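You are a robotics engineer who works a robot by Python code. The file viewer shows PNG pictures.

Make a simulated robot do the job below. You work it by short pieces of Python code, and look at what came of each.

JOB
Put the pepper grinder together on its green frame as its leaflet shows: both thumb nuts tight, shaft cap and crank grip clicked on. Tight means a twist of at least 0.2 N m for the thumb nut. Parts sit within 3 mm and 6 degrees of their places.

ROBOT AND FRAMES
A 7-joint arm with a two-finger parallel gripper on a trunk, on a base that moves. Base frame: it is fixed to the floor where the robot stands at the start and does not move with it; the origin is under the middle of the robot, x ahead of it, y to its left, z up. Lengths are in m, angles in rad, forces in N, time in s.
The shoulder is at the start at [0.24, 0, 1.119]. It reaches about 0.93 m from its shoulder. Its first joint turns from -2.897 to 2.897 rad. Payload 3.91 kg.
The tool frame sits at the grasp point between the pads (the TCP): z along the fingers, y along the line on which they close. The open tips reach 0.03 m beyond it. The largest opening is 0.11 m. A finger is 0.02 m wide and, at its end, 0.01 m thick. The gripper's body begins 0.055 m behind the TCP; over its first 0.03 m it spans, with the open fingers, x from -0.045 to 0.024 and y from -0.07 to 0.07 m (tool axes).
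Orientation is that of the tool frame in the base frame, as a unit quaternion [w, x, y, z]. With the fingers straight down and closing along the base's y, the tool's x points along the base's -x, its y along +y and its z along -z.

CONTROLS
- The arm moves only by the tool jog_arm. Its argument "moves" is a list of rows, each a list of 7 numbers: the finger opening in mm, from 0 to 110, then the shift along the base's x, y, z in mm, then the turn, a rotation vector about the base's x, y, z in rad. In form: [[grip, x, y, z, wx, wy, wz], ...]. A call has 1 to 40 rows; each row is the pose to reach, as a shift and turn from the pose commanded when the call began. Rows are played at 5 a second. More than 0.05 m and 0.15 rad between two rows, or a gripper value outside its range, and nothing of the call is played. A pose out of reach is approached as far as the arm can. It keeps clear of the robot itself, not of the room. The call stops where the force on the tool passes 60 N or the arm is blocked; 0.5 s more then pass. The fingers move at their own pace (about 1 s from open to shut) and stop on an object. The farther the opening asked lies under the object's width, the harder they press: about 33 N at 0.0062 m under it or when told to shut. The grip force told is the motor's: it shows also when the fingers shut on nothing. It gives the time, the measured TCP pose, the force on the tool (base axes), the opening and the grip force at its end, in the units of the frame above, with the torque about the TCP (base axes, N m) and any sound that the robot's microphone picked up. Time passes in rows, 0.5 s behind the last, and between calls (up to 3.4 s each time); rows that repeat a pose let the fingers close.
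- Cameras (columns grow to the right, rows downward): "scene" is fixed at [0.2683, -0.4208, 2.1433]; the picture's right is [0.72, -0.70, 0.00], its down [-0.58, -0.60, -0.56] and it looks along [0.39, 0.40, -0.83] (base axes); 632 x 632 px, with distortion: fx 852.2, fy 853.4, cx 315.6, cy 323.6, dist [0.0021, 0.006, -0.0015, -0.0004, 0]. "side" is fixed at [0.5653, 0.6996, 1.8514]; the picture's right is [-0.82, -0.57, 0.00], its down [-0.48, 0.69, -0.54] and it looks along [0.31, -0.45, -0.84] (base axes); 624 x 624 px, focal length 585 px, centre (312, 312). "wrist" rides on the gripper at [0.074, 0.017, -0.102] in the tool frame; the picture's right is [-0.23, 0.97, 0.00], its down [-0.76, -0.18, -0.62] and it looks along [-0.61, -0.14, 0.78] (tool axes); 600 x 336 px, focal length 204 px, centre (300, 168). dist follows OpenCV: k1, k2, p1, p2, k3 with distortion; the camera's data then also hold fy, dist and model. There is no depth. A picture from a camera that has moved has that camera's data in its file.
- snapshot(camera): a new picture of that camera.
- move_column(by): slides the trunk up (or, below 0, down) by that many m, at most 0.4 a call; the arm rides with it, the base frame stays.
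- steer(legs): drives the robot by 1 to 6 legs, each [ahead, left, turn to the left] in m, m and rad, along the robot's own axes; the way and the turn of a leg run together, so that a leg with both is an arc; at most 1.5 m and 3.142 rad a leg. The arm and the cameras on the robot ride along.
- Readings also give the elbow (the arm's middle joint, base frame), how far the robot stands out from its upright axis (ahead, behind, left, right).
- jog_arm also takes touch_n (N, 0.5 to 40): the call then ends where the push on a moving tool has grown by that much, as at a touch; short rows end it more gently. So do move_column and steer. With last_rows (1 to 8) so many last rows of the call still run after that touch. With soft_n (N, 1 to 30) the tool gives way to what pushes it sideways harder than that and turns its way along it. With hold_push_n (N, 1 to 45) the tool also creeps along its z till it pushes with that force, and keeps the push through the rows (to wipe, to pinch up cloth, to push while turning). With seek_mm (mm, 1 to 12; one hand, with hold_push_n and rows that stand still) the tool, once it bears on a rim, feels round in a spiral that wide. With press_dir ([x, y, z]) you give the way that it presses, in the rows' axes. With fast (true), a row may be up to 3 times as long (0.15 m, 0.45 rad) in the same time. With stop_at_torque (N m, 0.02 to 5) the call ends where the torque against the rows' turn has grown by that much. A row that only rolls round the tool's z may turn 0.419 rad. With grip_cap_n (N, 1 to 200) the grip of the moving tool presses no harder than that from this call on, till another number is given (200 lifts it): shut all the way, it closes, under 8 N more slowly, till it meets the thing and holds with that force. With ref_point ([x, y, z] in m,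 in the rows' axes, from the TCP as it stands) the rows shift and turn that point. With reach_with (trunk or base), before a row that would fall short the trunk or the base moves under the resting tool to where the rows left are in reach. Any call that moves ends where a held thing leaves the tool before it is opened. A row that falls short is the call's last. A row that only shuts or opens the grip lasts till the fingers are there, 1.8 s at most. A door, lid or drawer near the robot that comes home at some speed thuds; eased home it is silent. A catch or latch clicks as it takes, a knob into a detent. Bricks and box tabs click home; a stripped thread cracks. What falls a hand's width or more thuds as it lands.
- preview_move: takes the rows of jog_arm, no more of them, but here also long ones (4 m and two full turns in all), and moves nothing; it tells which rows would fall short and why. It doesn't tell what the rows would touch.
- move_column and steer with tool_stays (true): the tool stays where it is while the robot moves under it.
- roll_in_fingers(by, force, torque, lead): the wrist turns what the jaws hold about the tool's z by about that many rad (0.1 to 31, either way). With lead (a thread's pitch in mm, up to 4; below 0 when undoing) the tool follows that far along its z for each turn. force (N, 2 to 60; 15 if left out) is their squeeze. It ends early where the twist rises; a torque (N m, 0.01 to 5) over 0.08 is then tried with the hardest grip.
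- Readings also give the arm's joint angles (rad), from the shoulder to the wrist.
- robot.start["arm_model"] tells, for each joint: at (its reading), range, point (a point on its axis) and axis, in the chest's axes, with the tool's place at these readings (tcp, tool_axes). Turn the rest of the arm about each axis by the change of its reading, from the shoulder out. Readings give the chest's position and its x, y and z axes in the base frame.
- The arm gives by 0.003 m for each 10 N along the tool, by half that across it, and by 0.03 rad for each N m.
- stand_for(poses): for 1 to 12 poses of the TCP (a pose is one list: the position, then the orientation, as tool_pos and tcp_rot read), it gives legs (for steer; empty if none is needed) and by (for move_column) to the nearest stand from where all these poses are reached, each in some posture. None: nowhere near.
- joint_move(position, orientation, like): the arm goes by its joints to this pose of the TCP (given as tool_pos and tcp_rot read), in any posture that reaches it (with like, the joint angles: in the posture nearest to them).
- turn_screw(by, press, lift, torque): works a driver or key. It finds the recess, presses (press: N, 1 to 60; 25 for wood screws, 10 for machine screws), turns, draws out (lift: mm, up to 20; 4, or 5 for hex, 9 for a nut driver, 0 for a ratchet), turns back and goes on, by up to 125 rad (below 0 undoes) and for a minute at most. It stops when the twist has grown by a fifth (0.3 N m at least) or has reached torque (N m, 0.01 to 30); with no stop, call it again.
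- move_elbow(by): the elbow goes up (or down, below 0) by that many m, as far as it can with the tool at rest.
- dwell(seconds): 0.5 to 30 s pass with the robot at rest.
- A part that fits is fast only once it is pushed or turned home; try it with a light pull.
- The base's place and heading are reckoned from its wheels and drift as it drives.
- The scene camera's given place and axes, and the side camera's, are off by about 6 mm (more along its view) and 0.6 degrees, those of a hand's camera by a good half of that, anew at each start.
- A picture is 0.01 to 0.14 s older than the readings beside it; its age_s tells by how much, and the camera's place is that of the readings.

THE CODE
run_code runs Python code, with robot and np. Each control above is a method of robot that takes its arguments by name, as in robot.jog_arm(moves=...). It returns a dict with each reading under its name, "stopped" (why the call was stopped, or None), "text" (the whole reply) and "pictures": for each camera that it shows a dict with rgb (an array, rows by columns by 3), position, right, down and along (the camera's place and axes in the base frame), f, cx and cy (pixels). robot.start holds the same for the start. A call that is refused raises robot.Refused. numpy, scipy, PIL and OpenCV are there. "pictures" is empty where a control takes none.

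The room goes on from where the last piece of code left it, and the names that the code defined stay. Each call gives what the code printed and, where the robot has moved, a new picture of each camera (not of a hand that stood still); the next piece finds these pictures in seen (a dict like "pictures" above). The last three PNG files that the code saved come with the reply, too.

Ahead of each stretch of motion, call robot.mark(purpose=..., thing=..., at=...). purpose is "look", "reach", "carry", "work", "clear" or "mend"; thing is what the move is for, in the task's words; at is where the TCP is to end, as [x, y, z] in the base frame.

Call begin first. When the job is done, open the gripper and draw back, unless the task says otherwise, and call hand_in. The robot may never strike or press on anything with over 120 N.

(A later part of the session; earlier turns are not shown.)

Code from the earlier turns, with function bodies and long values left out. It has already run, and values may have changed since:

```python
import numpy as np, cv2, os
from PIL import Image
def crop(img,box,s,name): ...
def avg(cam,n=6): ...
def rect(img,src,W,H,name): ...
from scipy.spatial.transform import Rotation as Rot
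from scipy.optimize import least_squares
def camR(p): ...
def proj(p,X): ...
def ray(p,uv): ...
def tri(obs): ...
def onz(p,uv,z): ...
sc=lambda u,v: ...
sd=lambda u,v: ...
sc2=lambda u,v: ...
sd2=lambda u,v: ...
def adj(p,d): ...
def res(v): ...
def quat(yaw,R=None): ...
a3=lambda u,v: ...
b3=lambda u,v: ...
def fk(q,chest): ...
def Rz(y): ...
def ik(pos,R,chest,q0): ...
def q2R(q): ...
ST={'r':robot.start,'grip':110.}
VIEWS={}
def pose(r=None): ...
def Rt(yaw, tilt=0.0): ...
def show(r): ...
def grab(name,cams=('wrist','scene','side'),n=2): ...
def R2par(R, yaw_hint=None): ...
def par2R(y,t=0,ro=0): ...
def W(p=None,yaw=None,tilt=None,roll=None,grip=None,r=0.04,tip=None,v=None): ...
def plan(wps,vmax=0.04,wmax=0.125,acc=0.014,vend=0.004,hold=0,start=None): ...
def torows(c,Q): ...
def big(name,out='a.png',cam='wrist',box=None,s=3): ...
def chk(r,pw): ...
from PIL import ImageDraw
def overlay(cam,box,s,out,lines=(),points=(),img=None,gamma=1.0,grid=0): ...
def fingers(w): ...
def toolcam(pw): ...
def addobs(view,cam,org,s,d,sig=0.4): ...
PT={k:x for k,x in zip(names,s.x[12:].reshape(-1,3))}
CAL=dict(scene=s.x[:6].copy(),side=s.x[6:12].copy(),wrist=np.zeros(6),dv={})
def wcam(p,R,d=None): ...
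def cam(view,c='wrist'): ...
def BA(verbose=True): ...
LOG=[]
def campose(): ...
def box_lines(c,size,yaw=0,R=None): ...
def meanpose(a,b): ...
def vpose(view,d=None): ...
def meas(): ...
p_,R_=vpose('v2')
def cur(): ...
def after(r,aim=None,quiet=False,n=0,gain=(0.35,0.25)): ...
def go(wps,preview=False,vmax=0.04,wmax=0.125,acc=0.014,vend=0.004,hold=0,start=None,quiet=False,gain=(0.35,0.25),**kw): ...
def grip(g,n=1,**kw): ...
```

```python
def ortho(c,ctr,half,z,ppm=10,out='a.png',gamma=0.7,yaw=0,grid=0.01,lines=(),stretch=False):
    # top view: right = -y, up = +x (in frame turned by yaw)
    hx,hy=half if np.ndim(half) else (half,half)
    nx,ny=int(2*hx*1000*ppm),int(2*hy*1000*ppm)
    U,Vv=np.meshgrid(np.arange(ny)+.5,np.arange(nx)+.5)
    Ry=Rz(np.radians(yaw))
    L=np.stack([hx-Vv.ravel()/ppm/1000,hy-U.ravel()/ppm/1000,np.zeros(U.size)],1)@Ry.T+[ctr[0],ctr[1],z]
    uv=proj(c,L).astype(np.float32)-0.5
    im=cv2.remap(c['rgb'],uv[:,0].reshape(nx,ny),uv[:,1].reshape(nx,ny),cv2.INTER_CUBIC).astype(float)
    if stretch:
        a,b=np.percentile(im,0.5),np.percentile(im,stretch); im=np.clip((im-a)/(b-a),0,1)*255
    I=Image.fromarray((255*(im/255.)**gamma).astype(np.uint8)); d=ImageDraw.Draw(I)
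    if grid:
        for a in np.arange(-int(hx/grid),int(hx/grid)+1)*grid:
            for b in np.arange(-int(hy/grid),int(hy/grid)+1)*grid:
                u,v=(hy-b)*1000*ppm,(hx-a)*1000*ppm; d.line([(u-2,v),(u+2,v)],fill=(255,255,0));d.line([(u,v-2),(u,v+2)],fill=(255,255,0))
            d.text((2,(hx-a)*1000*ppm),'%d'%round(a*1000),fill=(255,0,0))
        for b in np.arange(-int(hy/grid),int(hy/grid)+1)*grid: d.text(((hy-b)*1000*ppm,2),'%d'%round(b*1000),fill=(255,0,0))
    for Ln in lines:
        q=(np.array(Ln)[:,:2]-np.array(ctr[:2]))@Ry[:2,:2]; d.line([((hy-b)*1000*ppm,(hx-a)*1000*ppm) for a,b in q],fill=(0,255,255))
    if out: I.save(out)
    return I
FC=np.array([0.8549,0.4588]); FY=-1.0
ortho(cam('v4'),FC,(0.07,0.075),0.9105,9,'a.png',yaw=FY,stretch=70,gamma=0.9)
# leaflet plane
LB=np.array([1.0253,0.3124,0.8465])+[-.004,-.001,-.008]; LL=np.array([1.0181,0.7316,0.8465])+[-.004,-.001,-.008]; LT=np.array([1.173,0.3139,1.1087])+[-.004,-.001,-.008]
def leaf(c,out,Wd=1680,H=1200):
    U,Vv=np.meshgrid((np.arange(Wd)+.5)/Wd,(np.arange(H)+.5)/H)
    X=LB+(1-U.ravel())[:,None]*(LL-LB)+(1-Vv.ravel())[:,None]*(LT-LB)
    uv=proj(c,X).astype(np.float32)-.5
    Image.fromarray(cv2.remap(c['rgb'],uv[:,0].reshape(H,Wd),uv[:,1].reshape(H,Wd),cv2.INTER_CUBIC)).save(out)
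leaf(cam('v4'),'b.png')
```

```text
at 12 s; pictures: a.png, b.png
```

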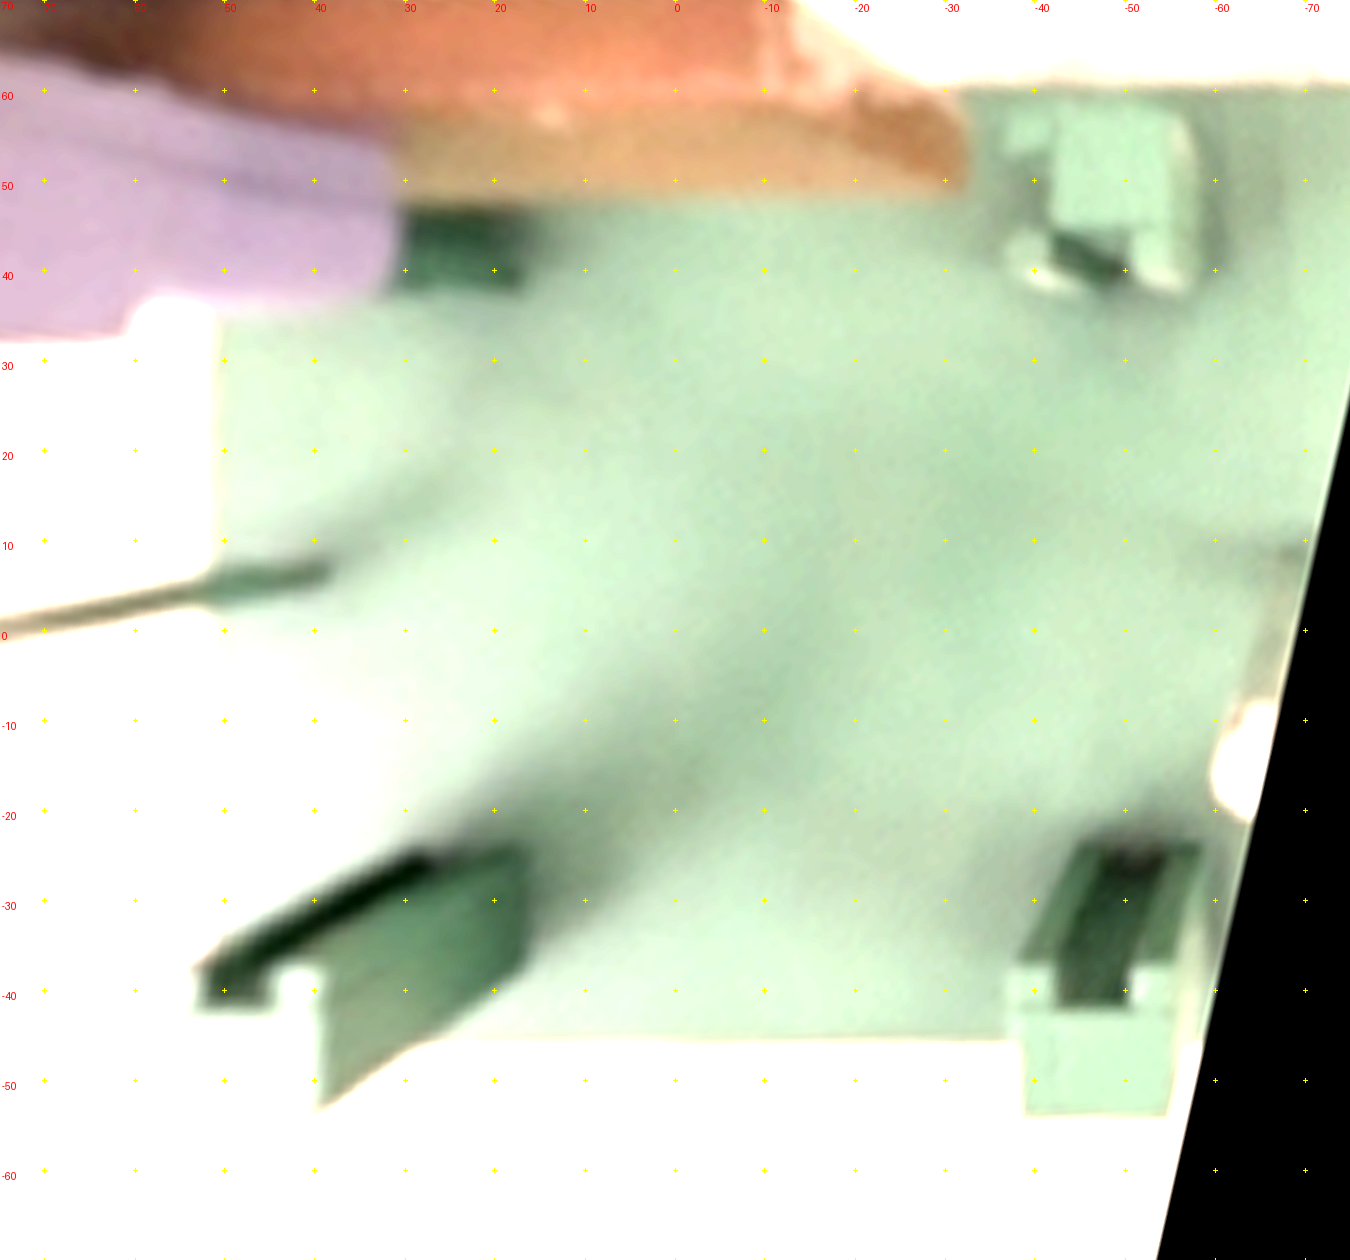

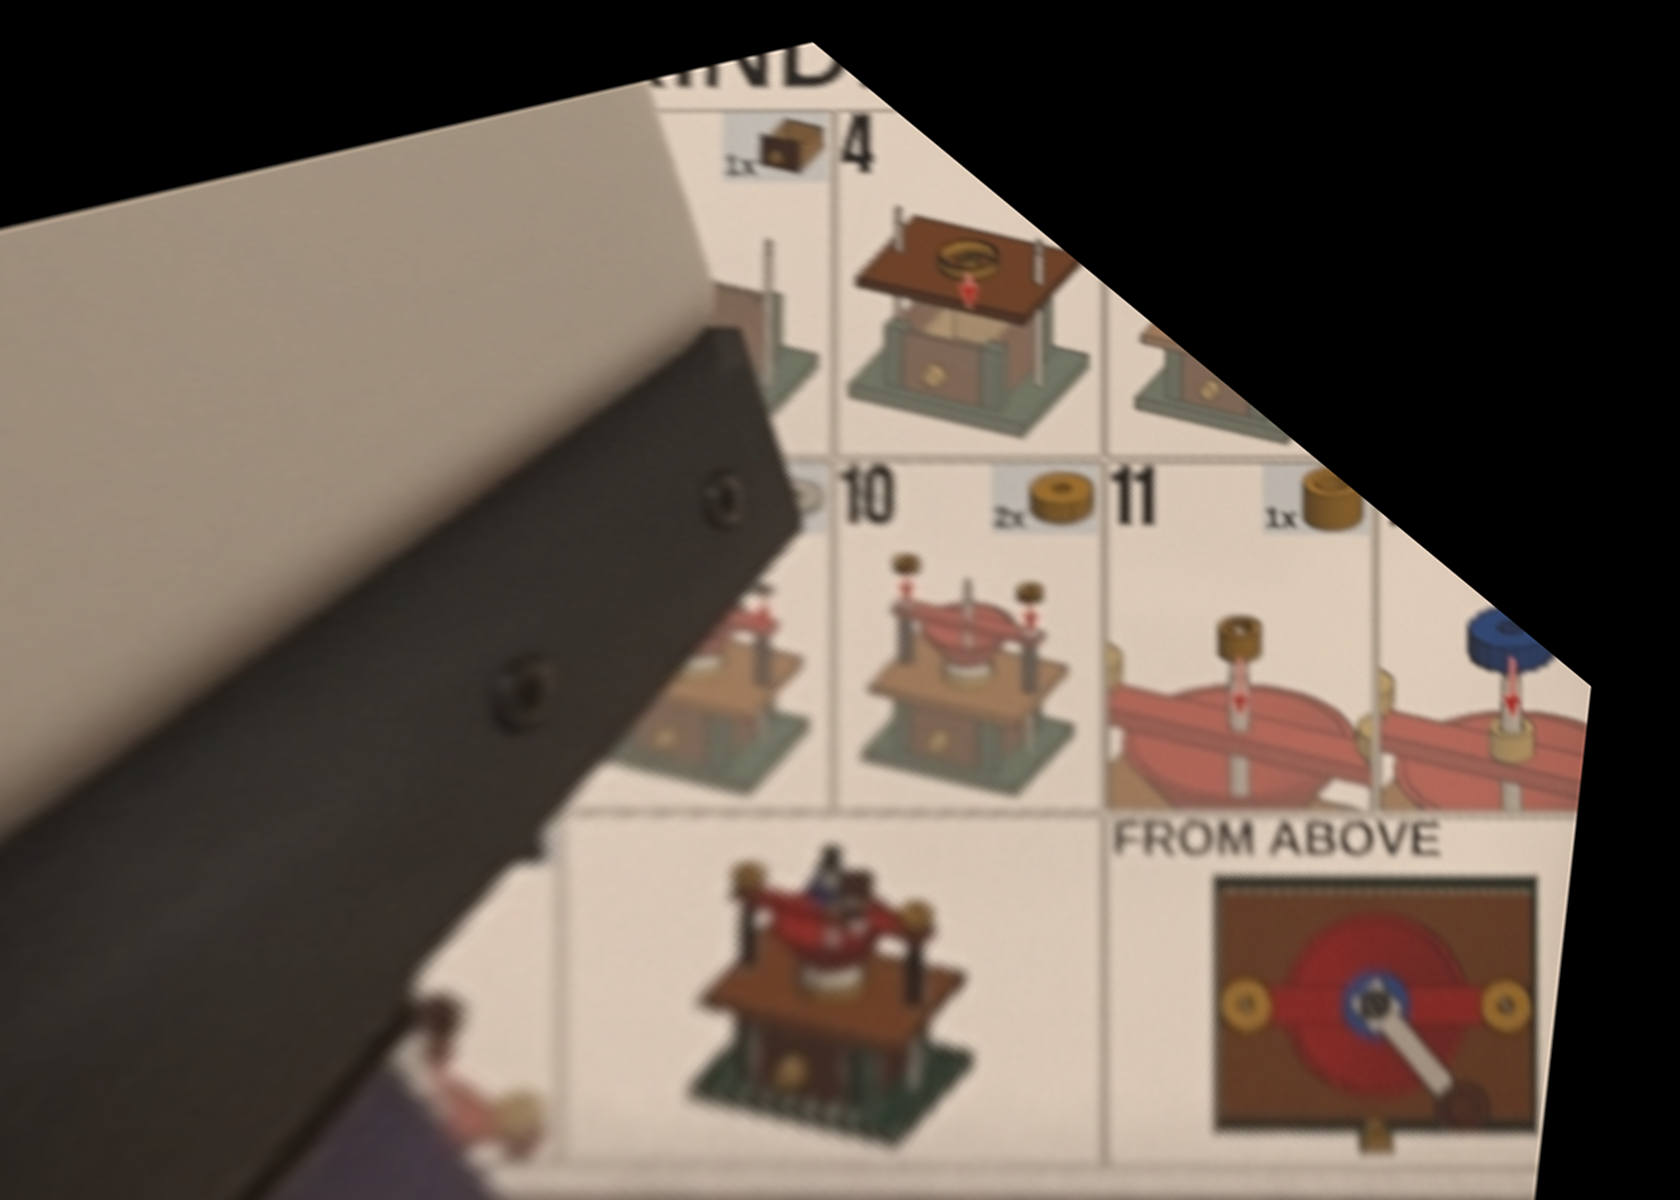

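```python
go([W([0.9038,0.4586,0.989],yaw=89.0,tilt=0,roll=0)],vmax=0.02)
v=grab('v5')
FC=np.array([0.8563,0.460])
overlay(cam('v5'),(220,0,420,170),8,'a.png',gamma=0.6)
ortho(cam('v5'),FC,(0.07,0.075),0.9105,9,'b.png',yaw=FY,gamma=0.7)
```

```text
t 12.8 stop None | tcp [0.9042 0.4582 0.9905] tip [0.9042 0.4582 0.9605] yaw 89.19 z [ 0.0014 -0.0014 -1.    ] 
   F [-0.2, 0.9, 0.2] T [0.02, 0.01, 0.0] w 0.0069 gf 33.0 q [-1.553, 1.73, 1.515, 1.71, 1.401, 1.6, 1.422]
    ["joints allow a turn about the tool's z of: [1.571, -3.491]"]
    meas [ 0.9048  0.4581  0.9894 89.0329  0.1441  0.0861] err mm [ 1.   -0.51  0.38] deg [0.03 0.14 0.09] rd-m [-0.6  0.1  1.1] 3 rows
at 13 s; pictures: scene, wrist, side, a.png, b.png
```

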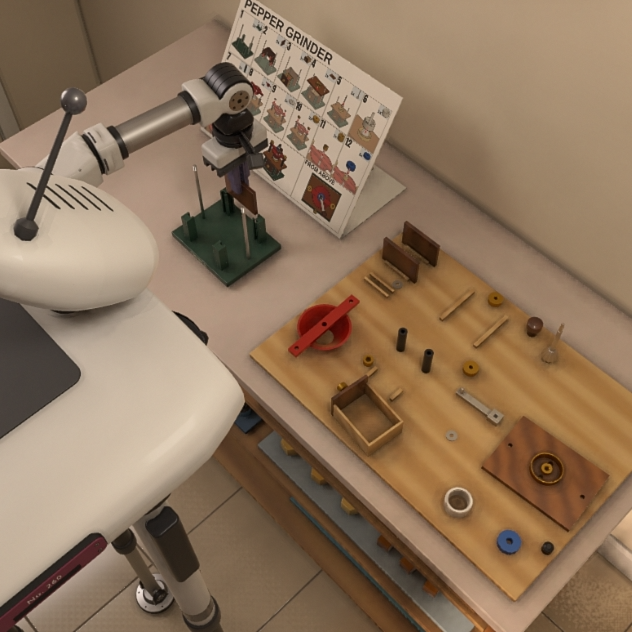

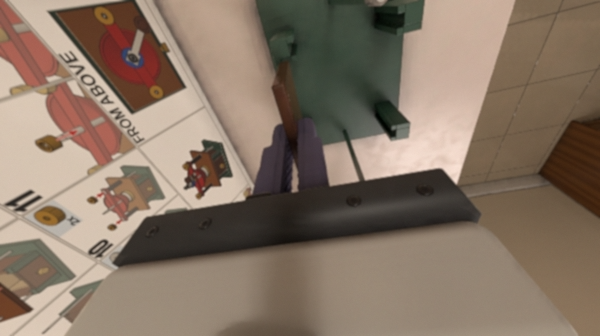

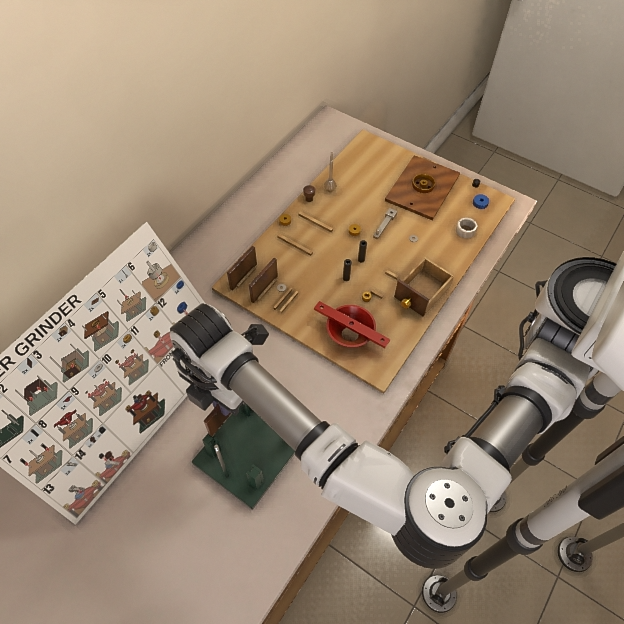

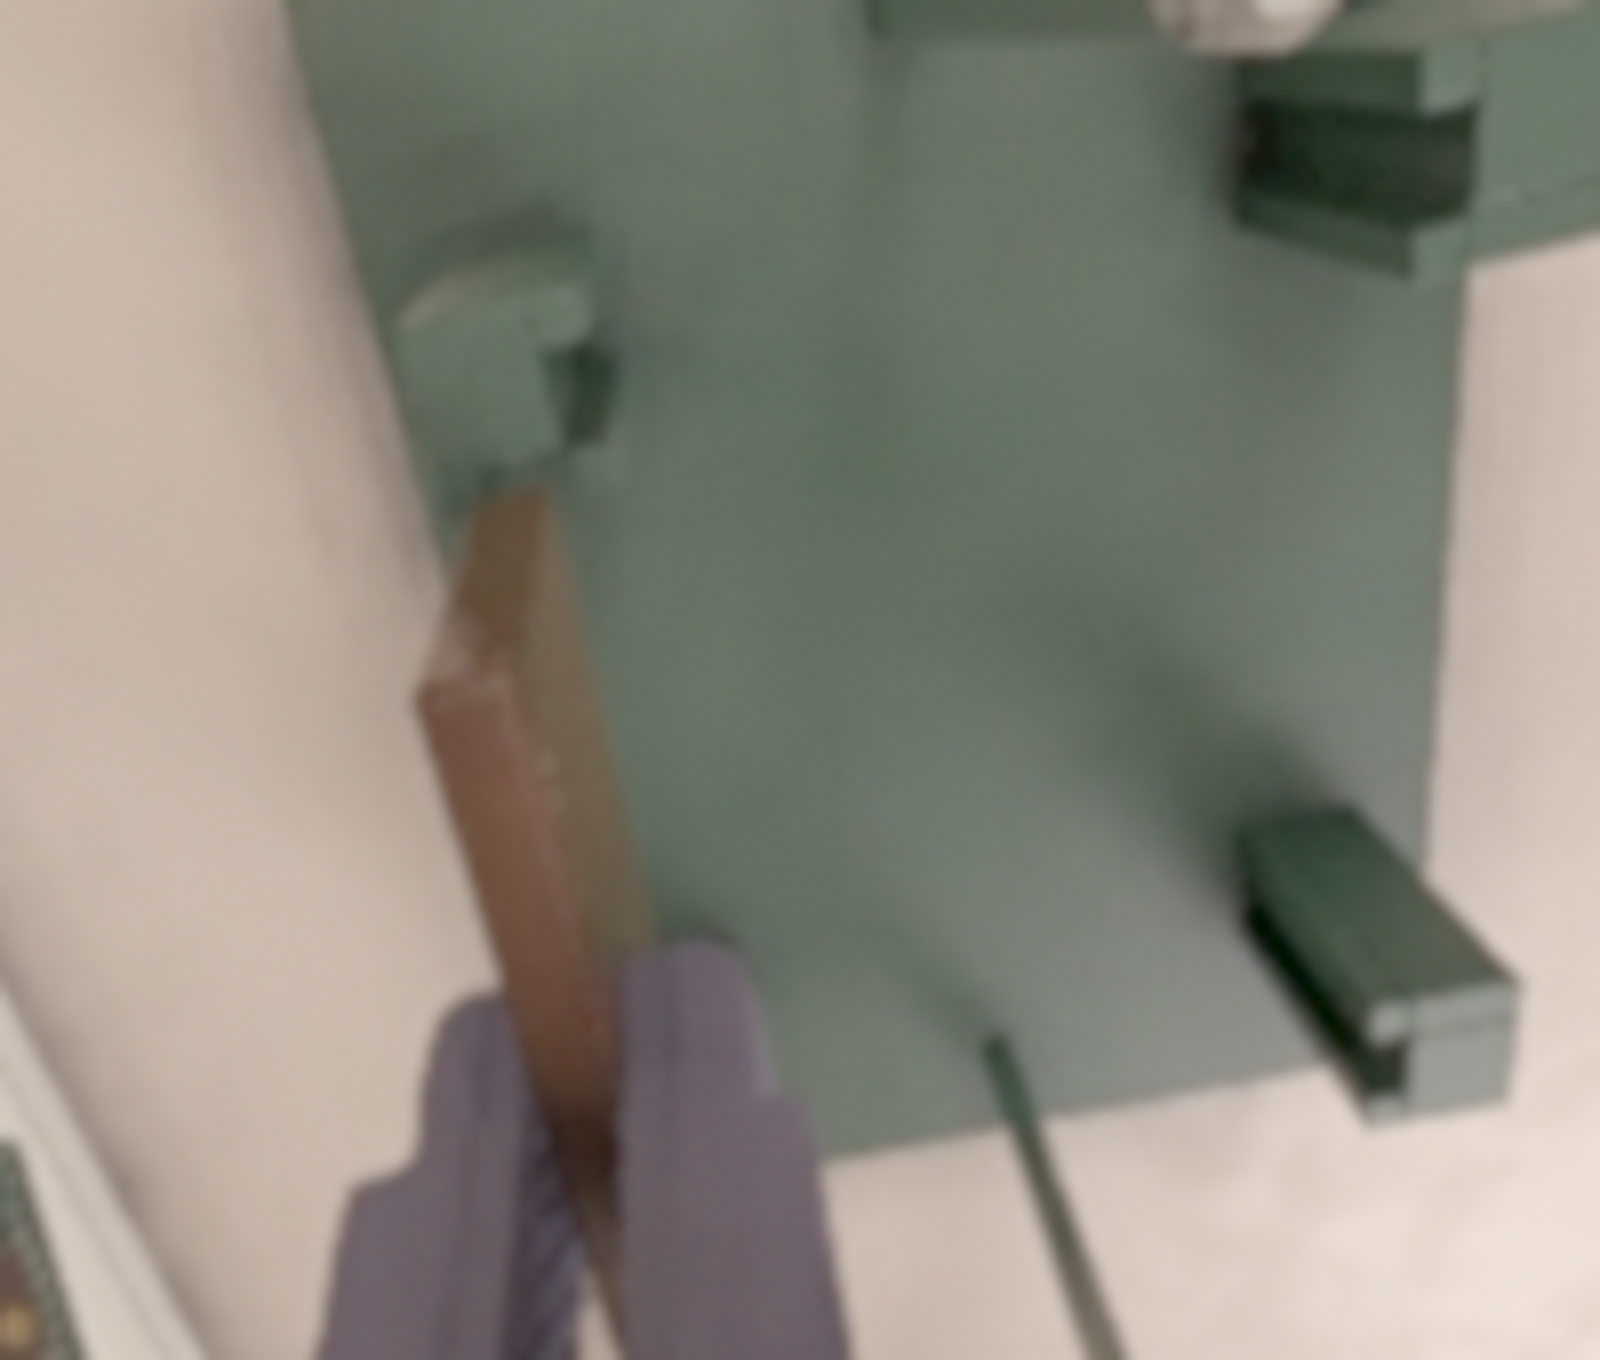

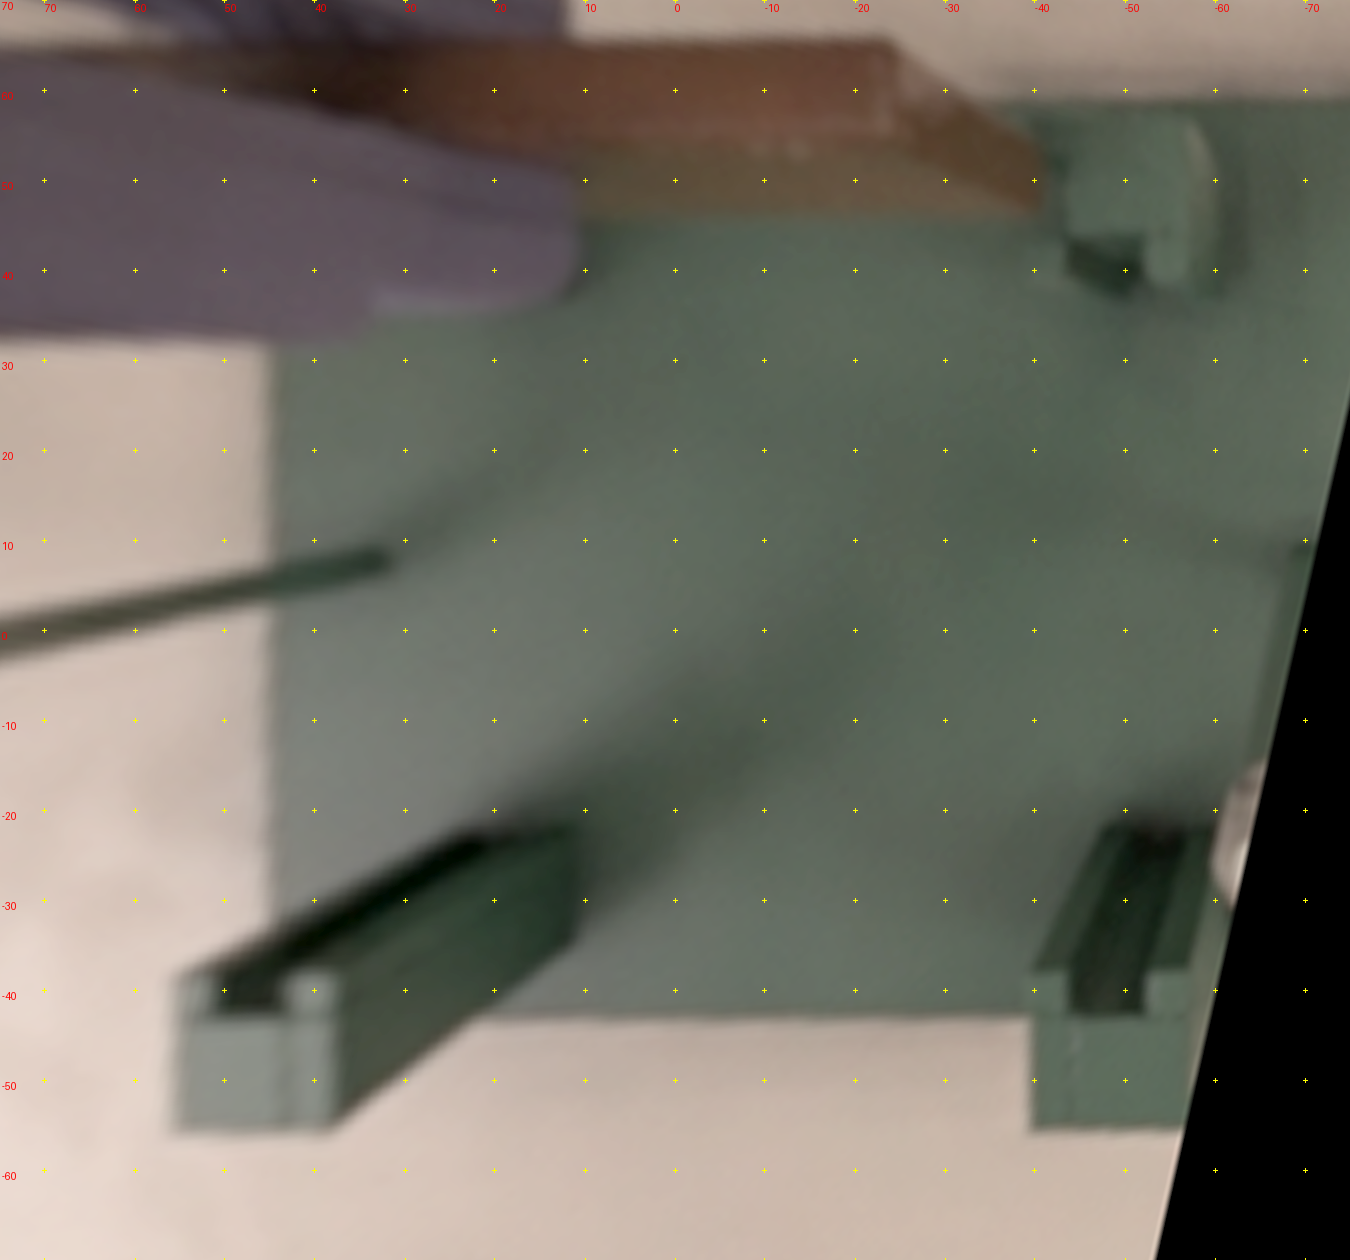

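```python
def rel(dx=0,dy=0,dz=0): return cur()[:3]+np.array([dx,dy,dz])/1000
go([W(rel(-0.5,0,-3),r=0.001),W(rel(-0.5,0,-69))],vmax=0.005,vend=0.003,touch_n=5)
v=grab('v6')
```

```text
t 16.3 stop stopped in row 14: the force on the tool changed by as much as was asked; the commanded pose now lies on the row's line, as far along as the tool got | tcp [0.9038 0.4584 0.9239] tip [0.9038 0.4584 0.8939] yaw 89.19 z [ 0.0014 -0.0014 -1.    ] 
   F [-0.2, -0.9, 0.9] T [0.04, 0.02, 0.0] w 0.0069 gf 33.1 q [-1.555, 1.653, 1.609, 1.737, 1.494, 1.517, 1.408]
    ["joints allow a turn about the tool's z of: [1.571, -4.363]", "stopped in row 14: the force on the tool changed by as much as was asked; the commanded pose now lies on the row's line, as far along as the tool got"]
    meas [ 0.9033  0.4581  0.9245 89.0312  0.1649  0.058 ] err mm [-0.4  -0.32  4.41] deg [0.02 0.13 0.04] rd-m [ 0.5  0.3 -0.6] 14 rows
at 16 s; pictures: scene, wrist, side
```

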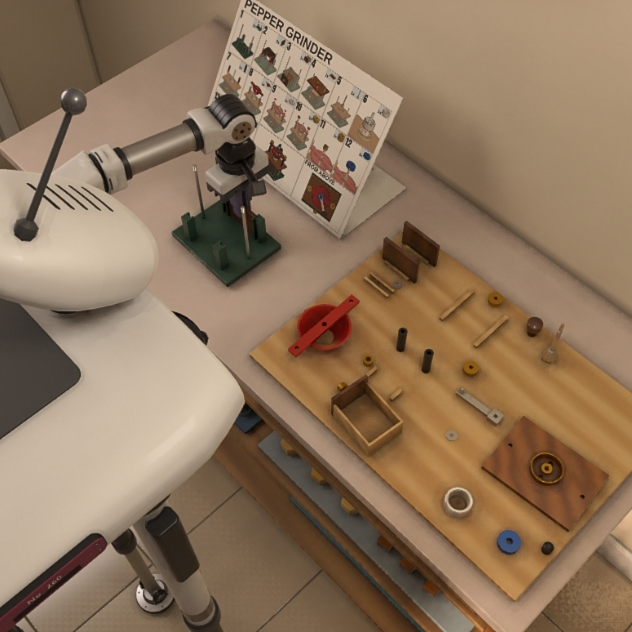

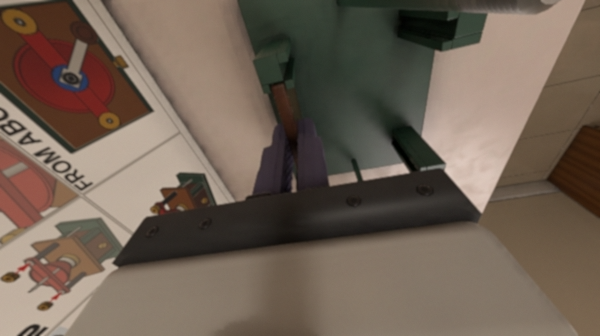

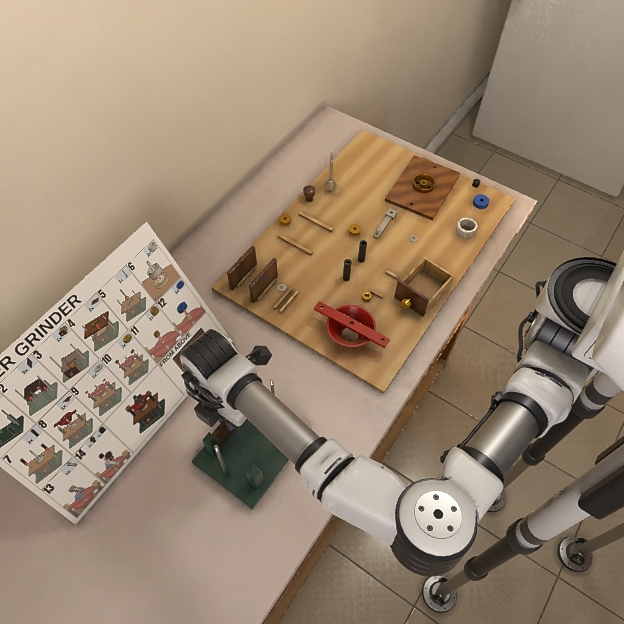

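```python
robot.mark(purpose='clear',thing='back wall panel',at=[0.9035,0.458,0.99])
grip(22)
robot.mark(purpose='reach',thing='second wall panel',at=[1.043,0.202,0.922])
c=cur()
wps=[W([c[0],c[1],1.01],r=0.04),W([0.97,0.30,1.02],r=0.06,tilt=6),W(tip=[1.043,0.1945,0.975],yaw=90.3,tilt=15,roll=0,r=0.045),W(tip=[1.043,0.1945,0.893],v=0.025)]
go(wps,preview=True)
go(wps)
v=grab('v7')
overlay(cam('v7'),(150,0,450,220),5,'a.png',sum([box_lines([x,0.1765,0.8765],[0.007,0.084,0.061]) for x in (1.043,1.098)],[]),[PT['washer2']],gamma=0.7)
```

```text
t 17.1 stop None | tcp [0.9016 0.4596 0.9261] tip [0.9016 0.4596 0.8961] yaw 89.19 z [ 0.0014 -0.0014 -1.    ] 
   F [0.4, -0.8, -0.6] T [-0.01, 0.0, -0.02] w 0.0218 gf 0.0 q [-1.559, 1.653, 1.609, 1.738, 1.494, 1.517, 1.41]
    ['mean force: [0.43, -0.83, 0.11]', "joints allow a turn about the tool's z of: [1.571, -4.363]"]
    meas [ 0.9018  0.459   0.9251 89.1103  0.1113  0.0936] err mm [-1.44  0.87  0.53] deg [ 0.08 -0.05  0.04] rd-m [-0.2  0.6  1. ] 0 rows
14 rows every row is in reach
t 20.4 stop None | tcp [1.0425 0.2023 0.9219] tip [1.0425 0.1946 0.8929] yaw 90.00 z [ 0.     -0.2553 -0.9669] 
   F [-0.8, 0.0, 0.3] T [0.0, 0.02, 0.0] w 0.0218 gf 0.1 q [-1.019, 1.593, 1.587, 1.587, 1.33, 1.417, 1.019]
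    ["joints allow a turn about the tool's z of: [1.92, -4.363]"]
    meas [ 1.043   0.2013  0.9222 90.0588 14.7804  0.0194] err mm [ 0.03 -0.92  0.22] deg [-0.24 -0.22  0.02] rd-m [-0.5  1.  -0.3] 14 rows
at 20 s; pictures: scene, wrist, side, a.png
```

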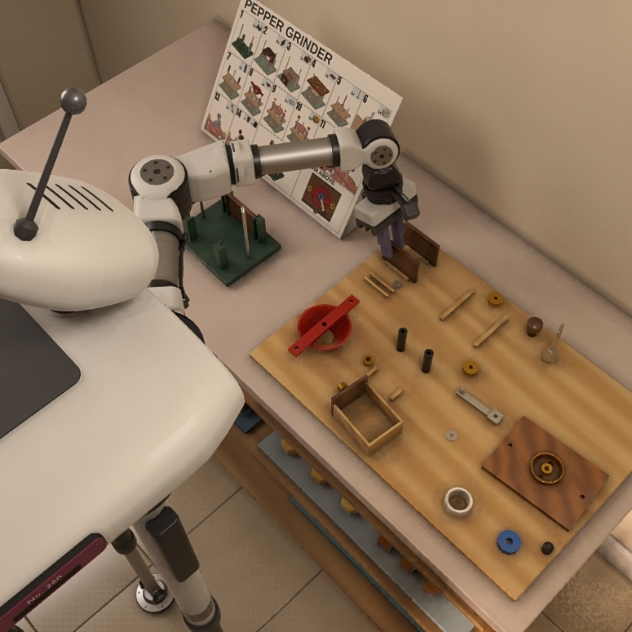

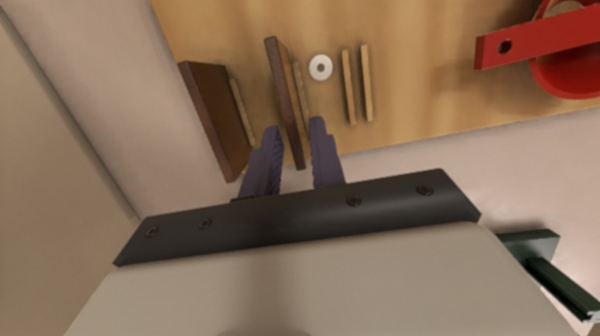

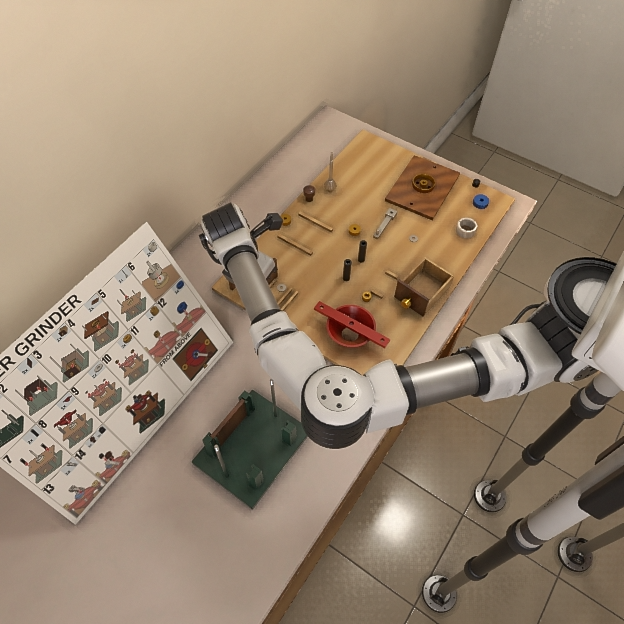

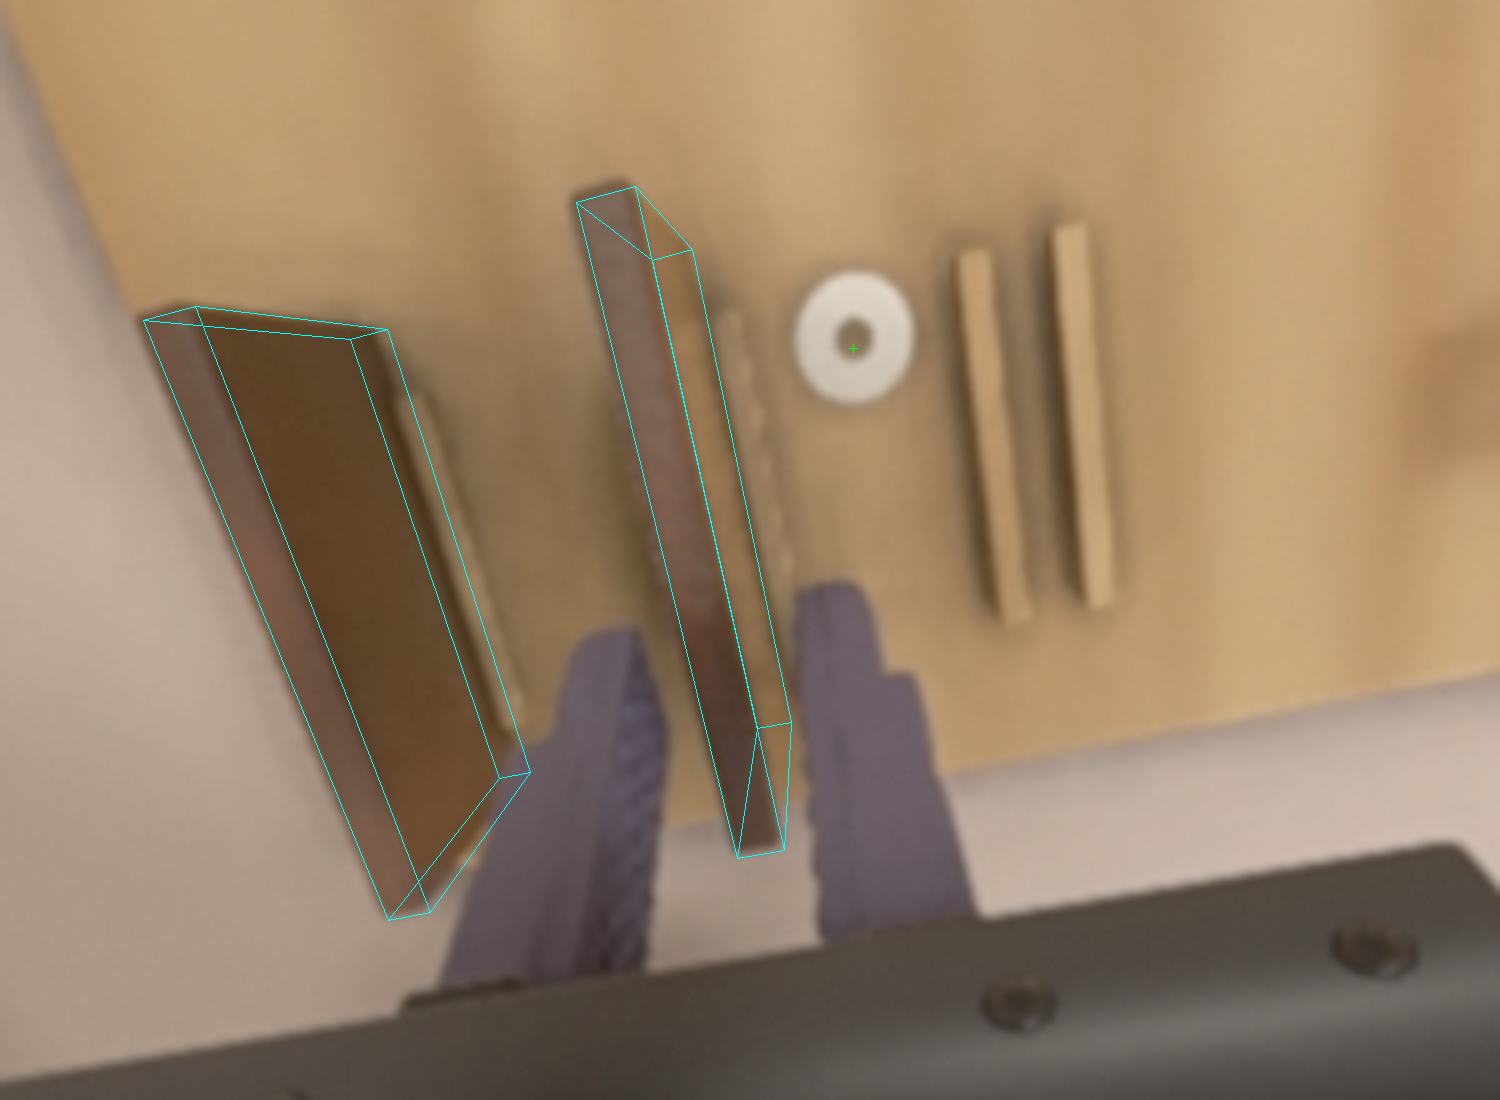

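```python
from scipy.ndimage import map_coordinates, gaussian_filter
def seg(a,b,n=12,t0=0.1,t1=0.9): 
    a,b=np.array(a,float),np.array(b,float); return a+(b-a)*np.linspace(t0,t1,n)[:,None]
def circ(c,r,a0=0,a1=360,n=40,R=None):
    t=np.radians(np.linspace(a0,a1,n,endpoint=(a1-a0)<360)); P=np.stack([np.cos(t),np.sin(t),0*t],1)*r
    return np.array(c)+(P if R is None else P@R.T)
def edges(c,curve,rng,minG=3):
    uv=proj(c,curve); t=np.gradient(uv,axis=0); t/=np.linalg.norm(t,axis=1)[:,None]+1e-12; n=np.stack([-t[:,1],t[:,0]],1)
    s=np.arange(-rng-1,rng+1.01,0.1)
    if 'lin' not in c: c['lin']=(c['rgb']/255.)*255
    im=c['lin']; prof=0
    for o in (-0.7,0,0.7):
        X=uv[:,None,:]+n[:,None,:]*s[None,:,None]+t[:,None,:]*o-0.5
        prof=prof+np.stack([map_coordinates(im[...,k],[X[...,1],X[...,0]],order=3,mode='nearest') for k in range(3)],-1)/3
    g=np.linalg.norm(prof[:,10:]-prof[:,:-10],axis=-1); ss=s[5:-5]
    k=(g*np.exp(-0.5*(ss/(rng*1.3))**2)).argmax(1)
    for it in range(15):
        i=np.arange(len(k)); kp=np.minimum(k+1,len(ss)-1); km=np.maximum(k-1,0)
        k=np.where(g[i,kp]>g[i,k],kp,np.where(g[i,km]>g[i,k],km,k))
    G=g[np.arange(len(k)),k]; ok=(k>0)&(k<len(ss)-1)&(G>minG)&(uv[:,0]>1)&(uv[:,1]>1)&(uv[:,0]<im.shape[1]-1)&(uv[:,1]<im.shape[0]-1)
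    return uv+n*ss[k][:,None],n,ok*np.minimum(G/15,1)
def efit(model,x0,cams,sig=None,rngs=(3,2,1.2,1.2),out=None,box=None,s=8,gamma=0.7,minG=3,quiet=False):
    # model(x,i,cam)-> list of curves
    x0=np.array(x0,float); x=x0.copy(); sig=np.full(len(x0),1e3) if sig is None else np.array(sig,float)
    for rng in rngs:
        E=[[edges(c,cv,rng,minG) for cv in model(x,i,c)] for i,c in enumerate(cams)]
        def f(x):
            r=[((proj(c,cv)-e[0])*e[1]).sum(1)*e[2]/0.3 for i,c in enumerate(cams) for cv,e in zip(model(x,i,c),E[i])]
            return np.concatenate(r+[(x-x0)/sig])
        so=least_squares(f,x,loss='cauchy',x_scale=np.minimum(sig,1)); x=so.x
    sd=np.sqrt(np.diag(np.linalg.pinv(so.jac.T@so.jac)))
    if not quiet: print('fit',x,'+-',sd,'rms px %.2f'%(np.sqrt(np.mean(so.fun**2))*0.3))
    if out:
        ims=[]
        for i,c in enumerate(cams):
            cvs=model(x,i,c); uv=np.concatenate([proj(c,cv) for cv in cvs])
            b=box or (max(0,int(uv[:,0].min())-10),max(0,int(uv[:,1].min())-10),min(c['rgb'].shape[1],int(uv[:,0].max())+10),min(c['rgb'].shape[0],int(uv[:,1].max())+10))
            ss=max(2,min(s,1100//max(b[2]-b[0],b[3]-b[1])))
            I=overlay(c,b,ss,None,cvs,gamma=gamma); d=ImageDraw.Draw(I)
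            for e in E[i]:
                for (u,v),w in zip((e[0]-b[:2])*ss,e[2]):
                    if w>0: d.ellipse([u-1,v-1,u+1,v+1],fill=(255,0,0))
            ims.append(I)
        Wd=sum(I.width for I in ims);H=max(I.height for I in ims);O=Image.new('RGB',(Wd,H));xx=0
        for I in ims: O.paste(I,(xx,0));xx+=I.width
        O.save(out)
    return x
def tcam(view):
    # wrist camera in a frame whose origin is the TCP and whose axes are the base's (commanded orientation)
    V=VIEWS[view]; c=wcam(np.zeros(3),V['Re']); c['rgb']=V['wrist']['rgb']; return c
_grab=grab
def grab(name,cams=('wrist','scene','side'),n=2):
    v=_grab(name,cams,n); v['est']=cur(); v['Re']=par2R(*cur()[3:6]); return v
grip(0)
v=grab('v8')
def panel_model(x,i,c):
    # x: cx,cy,ztop (mm), yaw, pitch(deg), length, thick
    R=Rz(np.radians(x[3]))@Rot.from_rotvec([0,np.radians(x[4]),0]).as_matrix(); o=x[:3]/1000
    P=lambda a,b,z:o+R@np.array([a*x[5]/2000,b*x[6]/2000,-z*0.061])
    return [seg(P(-1,-1,0),P(1,-1,0),14,0.05,0.55),seg(P(-1,1,0),P(1,1,0),14,0.05,0.5),seg(P(-1,-1,0),P(-1,1,0),5,.25,.75),seg(P(1,-1,0),P(1,1,0),4,.3,.7),seg(P(-1,1,0),P(-1,1,1),10,.15,.85)]
xp=efit(panel_model,[0,-25.8,-15,90,0,84,7],[tcam('v8')],[2,2,1,1,0.3,2,1],out='a.png',box=(240,20,350,190))
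```

```text
t 21.1 stop None | tcp [1.0425 0.2022 0.9218] tip [1.0425 0.1945 0.8928] yaw 90.00 z [ 0.     -0.2553 -0.9669] 
   F [-0.9, 0.1, 0.1] T [0.03, 0.03, 0.02] w 0.0067 gf 33.2 q [-1.019, 1.593, 1.587, 1.588, 1.33, 1.417, 1.019]
    ['mean force: [-0.03, 0.21, 0.06]', "joints allow a turn about the tool's z of: [1.92, -4.363]"]
    meas [ 1.0429  0.2013  0.9221 90.0555 14.7761  0.024 ] err mm [-0.02 -0.69  0.  ] deg [-0.18 -0.17  0.02] rd-m [-0.4  0.9 -0.3] 0 rows
fit [ -0.0626 -25.8827 -15.0126  90.7693  -0.6793  84.0379   6.6791] +- [0.1799 0.9094 0.9934 0.2685 0.3977 1.7934 0.1631] rms px 0.34
at 21 s; pictures: scene, wrist, side, a.png
```

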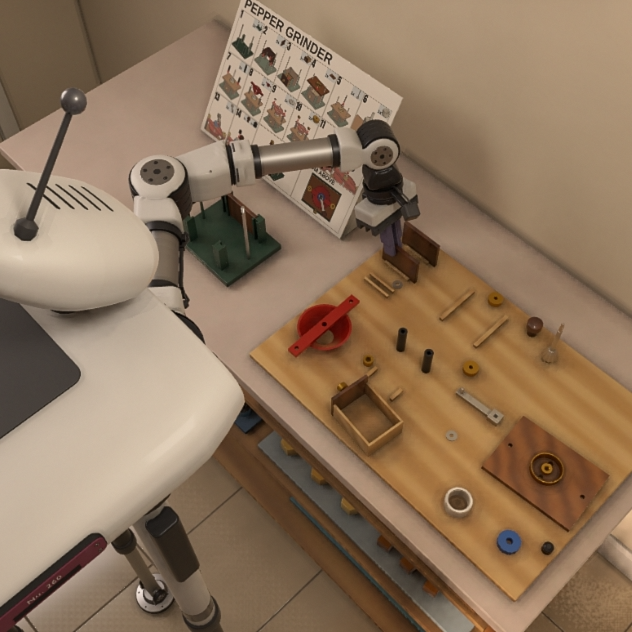

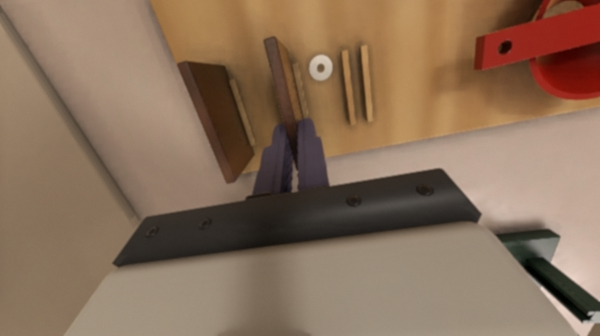

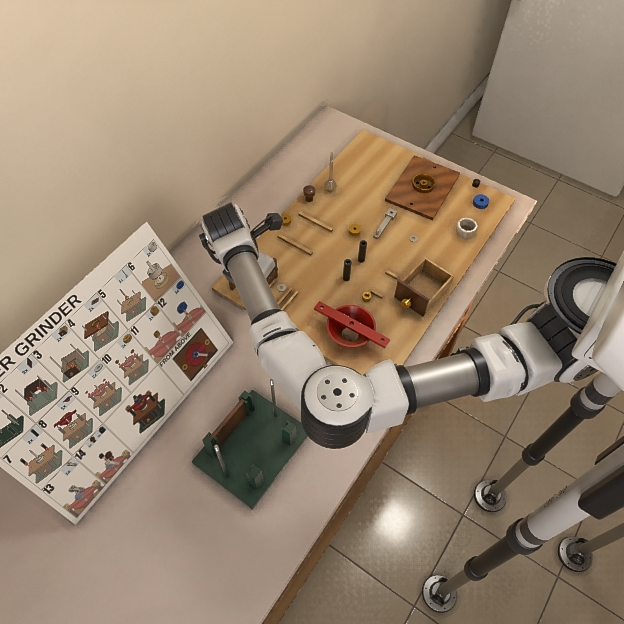

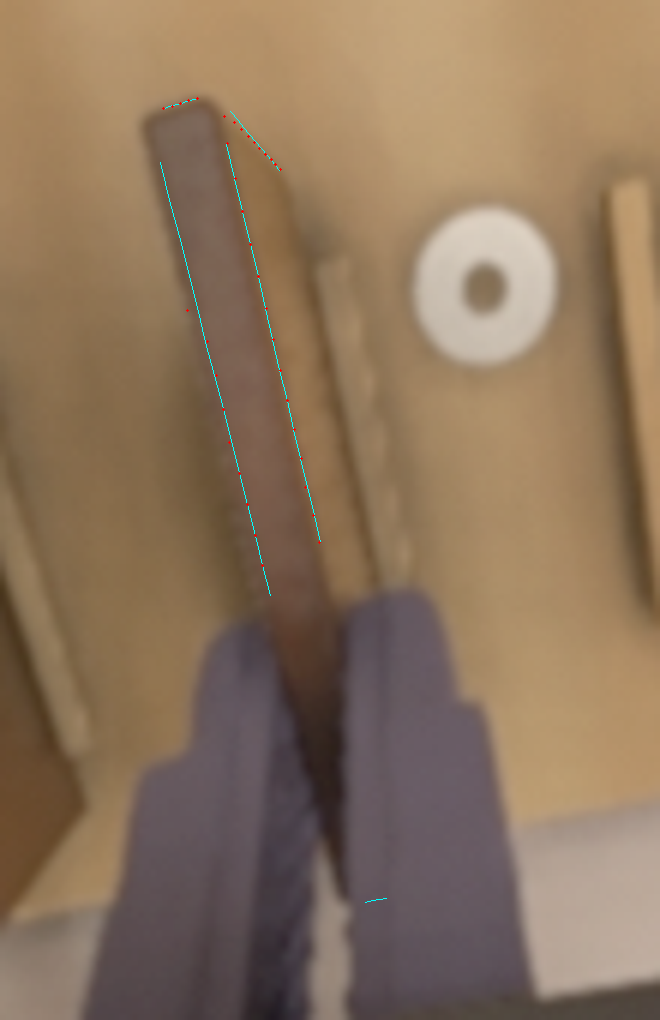

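```python
robot.mark(purpose='carry',thing='left wall panel',at=[0.8316,0.5078,0.9265])
c=cur()
wps=[W([c[0],c[1],1.03],r=0.06),W([0.92,0.34,1.115],yaw=135,r=0.08),W([0.8316,0.5078,1.105],yaw=179,r=0.03),W([0.8316,0.5078,0.9925],v=0.025)]
go(wps,preview=True)
go(wps)
v=grab('v9')
FC=np.array([0.8566,0.4597])
overlay(cam('v9'),(220,0,420,170),8,'a.png',gamma=0.6)
ortho(cam('v9'),FC,(0.07,0.075),0.9105,9,'b.png',yaw=FY,gamma=0.7)
```

```text
21 rows every row is in reach
t 25.8 stop None | tcp [0.8304 0.5088 0.9928] tip [0.838  0.5087 0.9638] yaw 179.09 z [ 0.2538 -0.002  -0.9672] 
   F [-0.2, -0.2, -0.2] T [-0.02, -0.02, 0.0] w 0.0067 gf 32.9 q [-1.906, 1.763, 1.517, 1.902, 1.37, 1.302, 0.014]
    ["joints allow a turn about the tool's z of: [2.967, -1.92]"]
    meas [  0.8309   0.5085   0.9926 179.055   14.7278   0.0788] err mm [-0.75  0.71  0.06] deg [ 0.06 -0.18  0.07] rd-m [-0.5  0.3  0.2] 21 rows
at 26 s; pictures: scene, wrist, side, a.png, b.png
```

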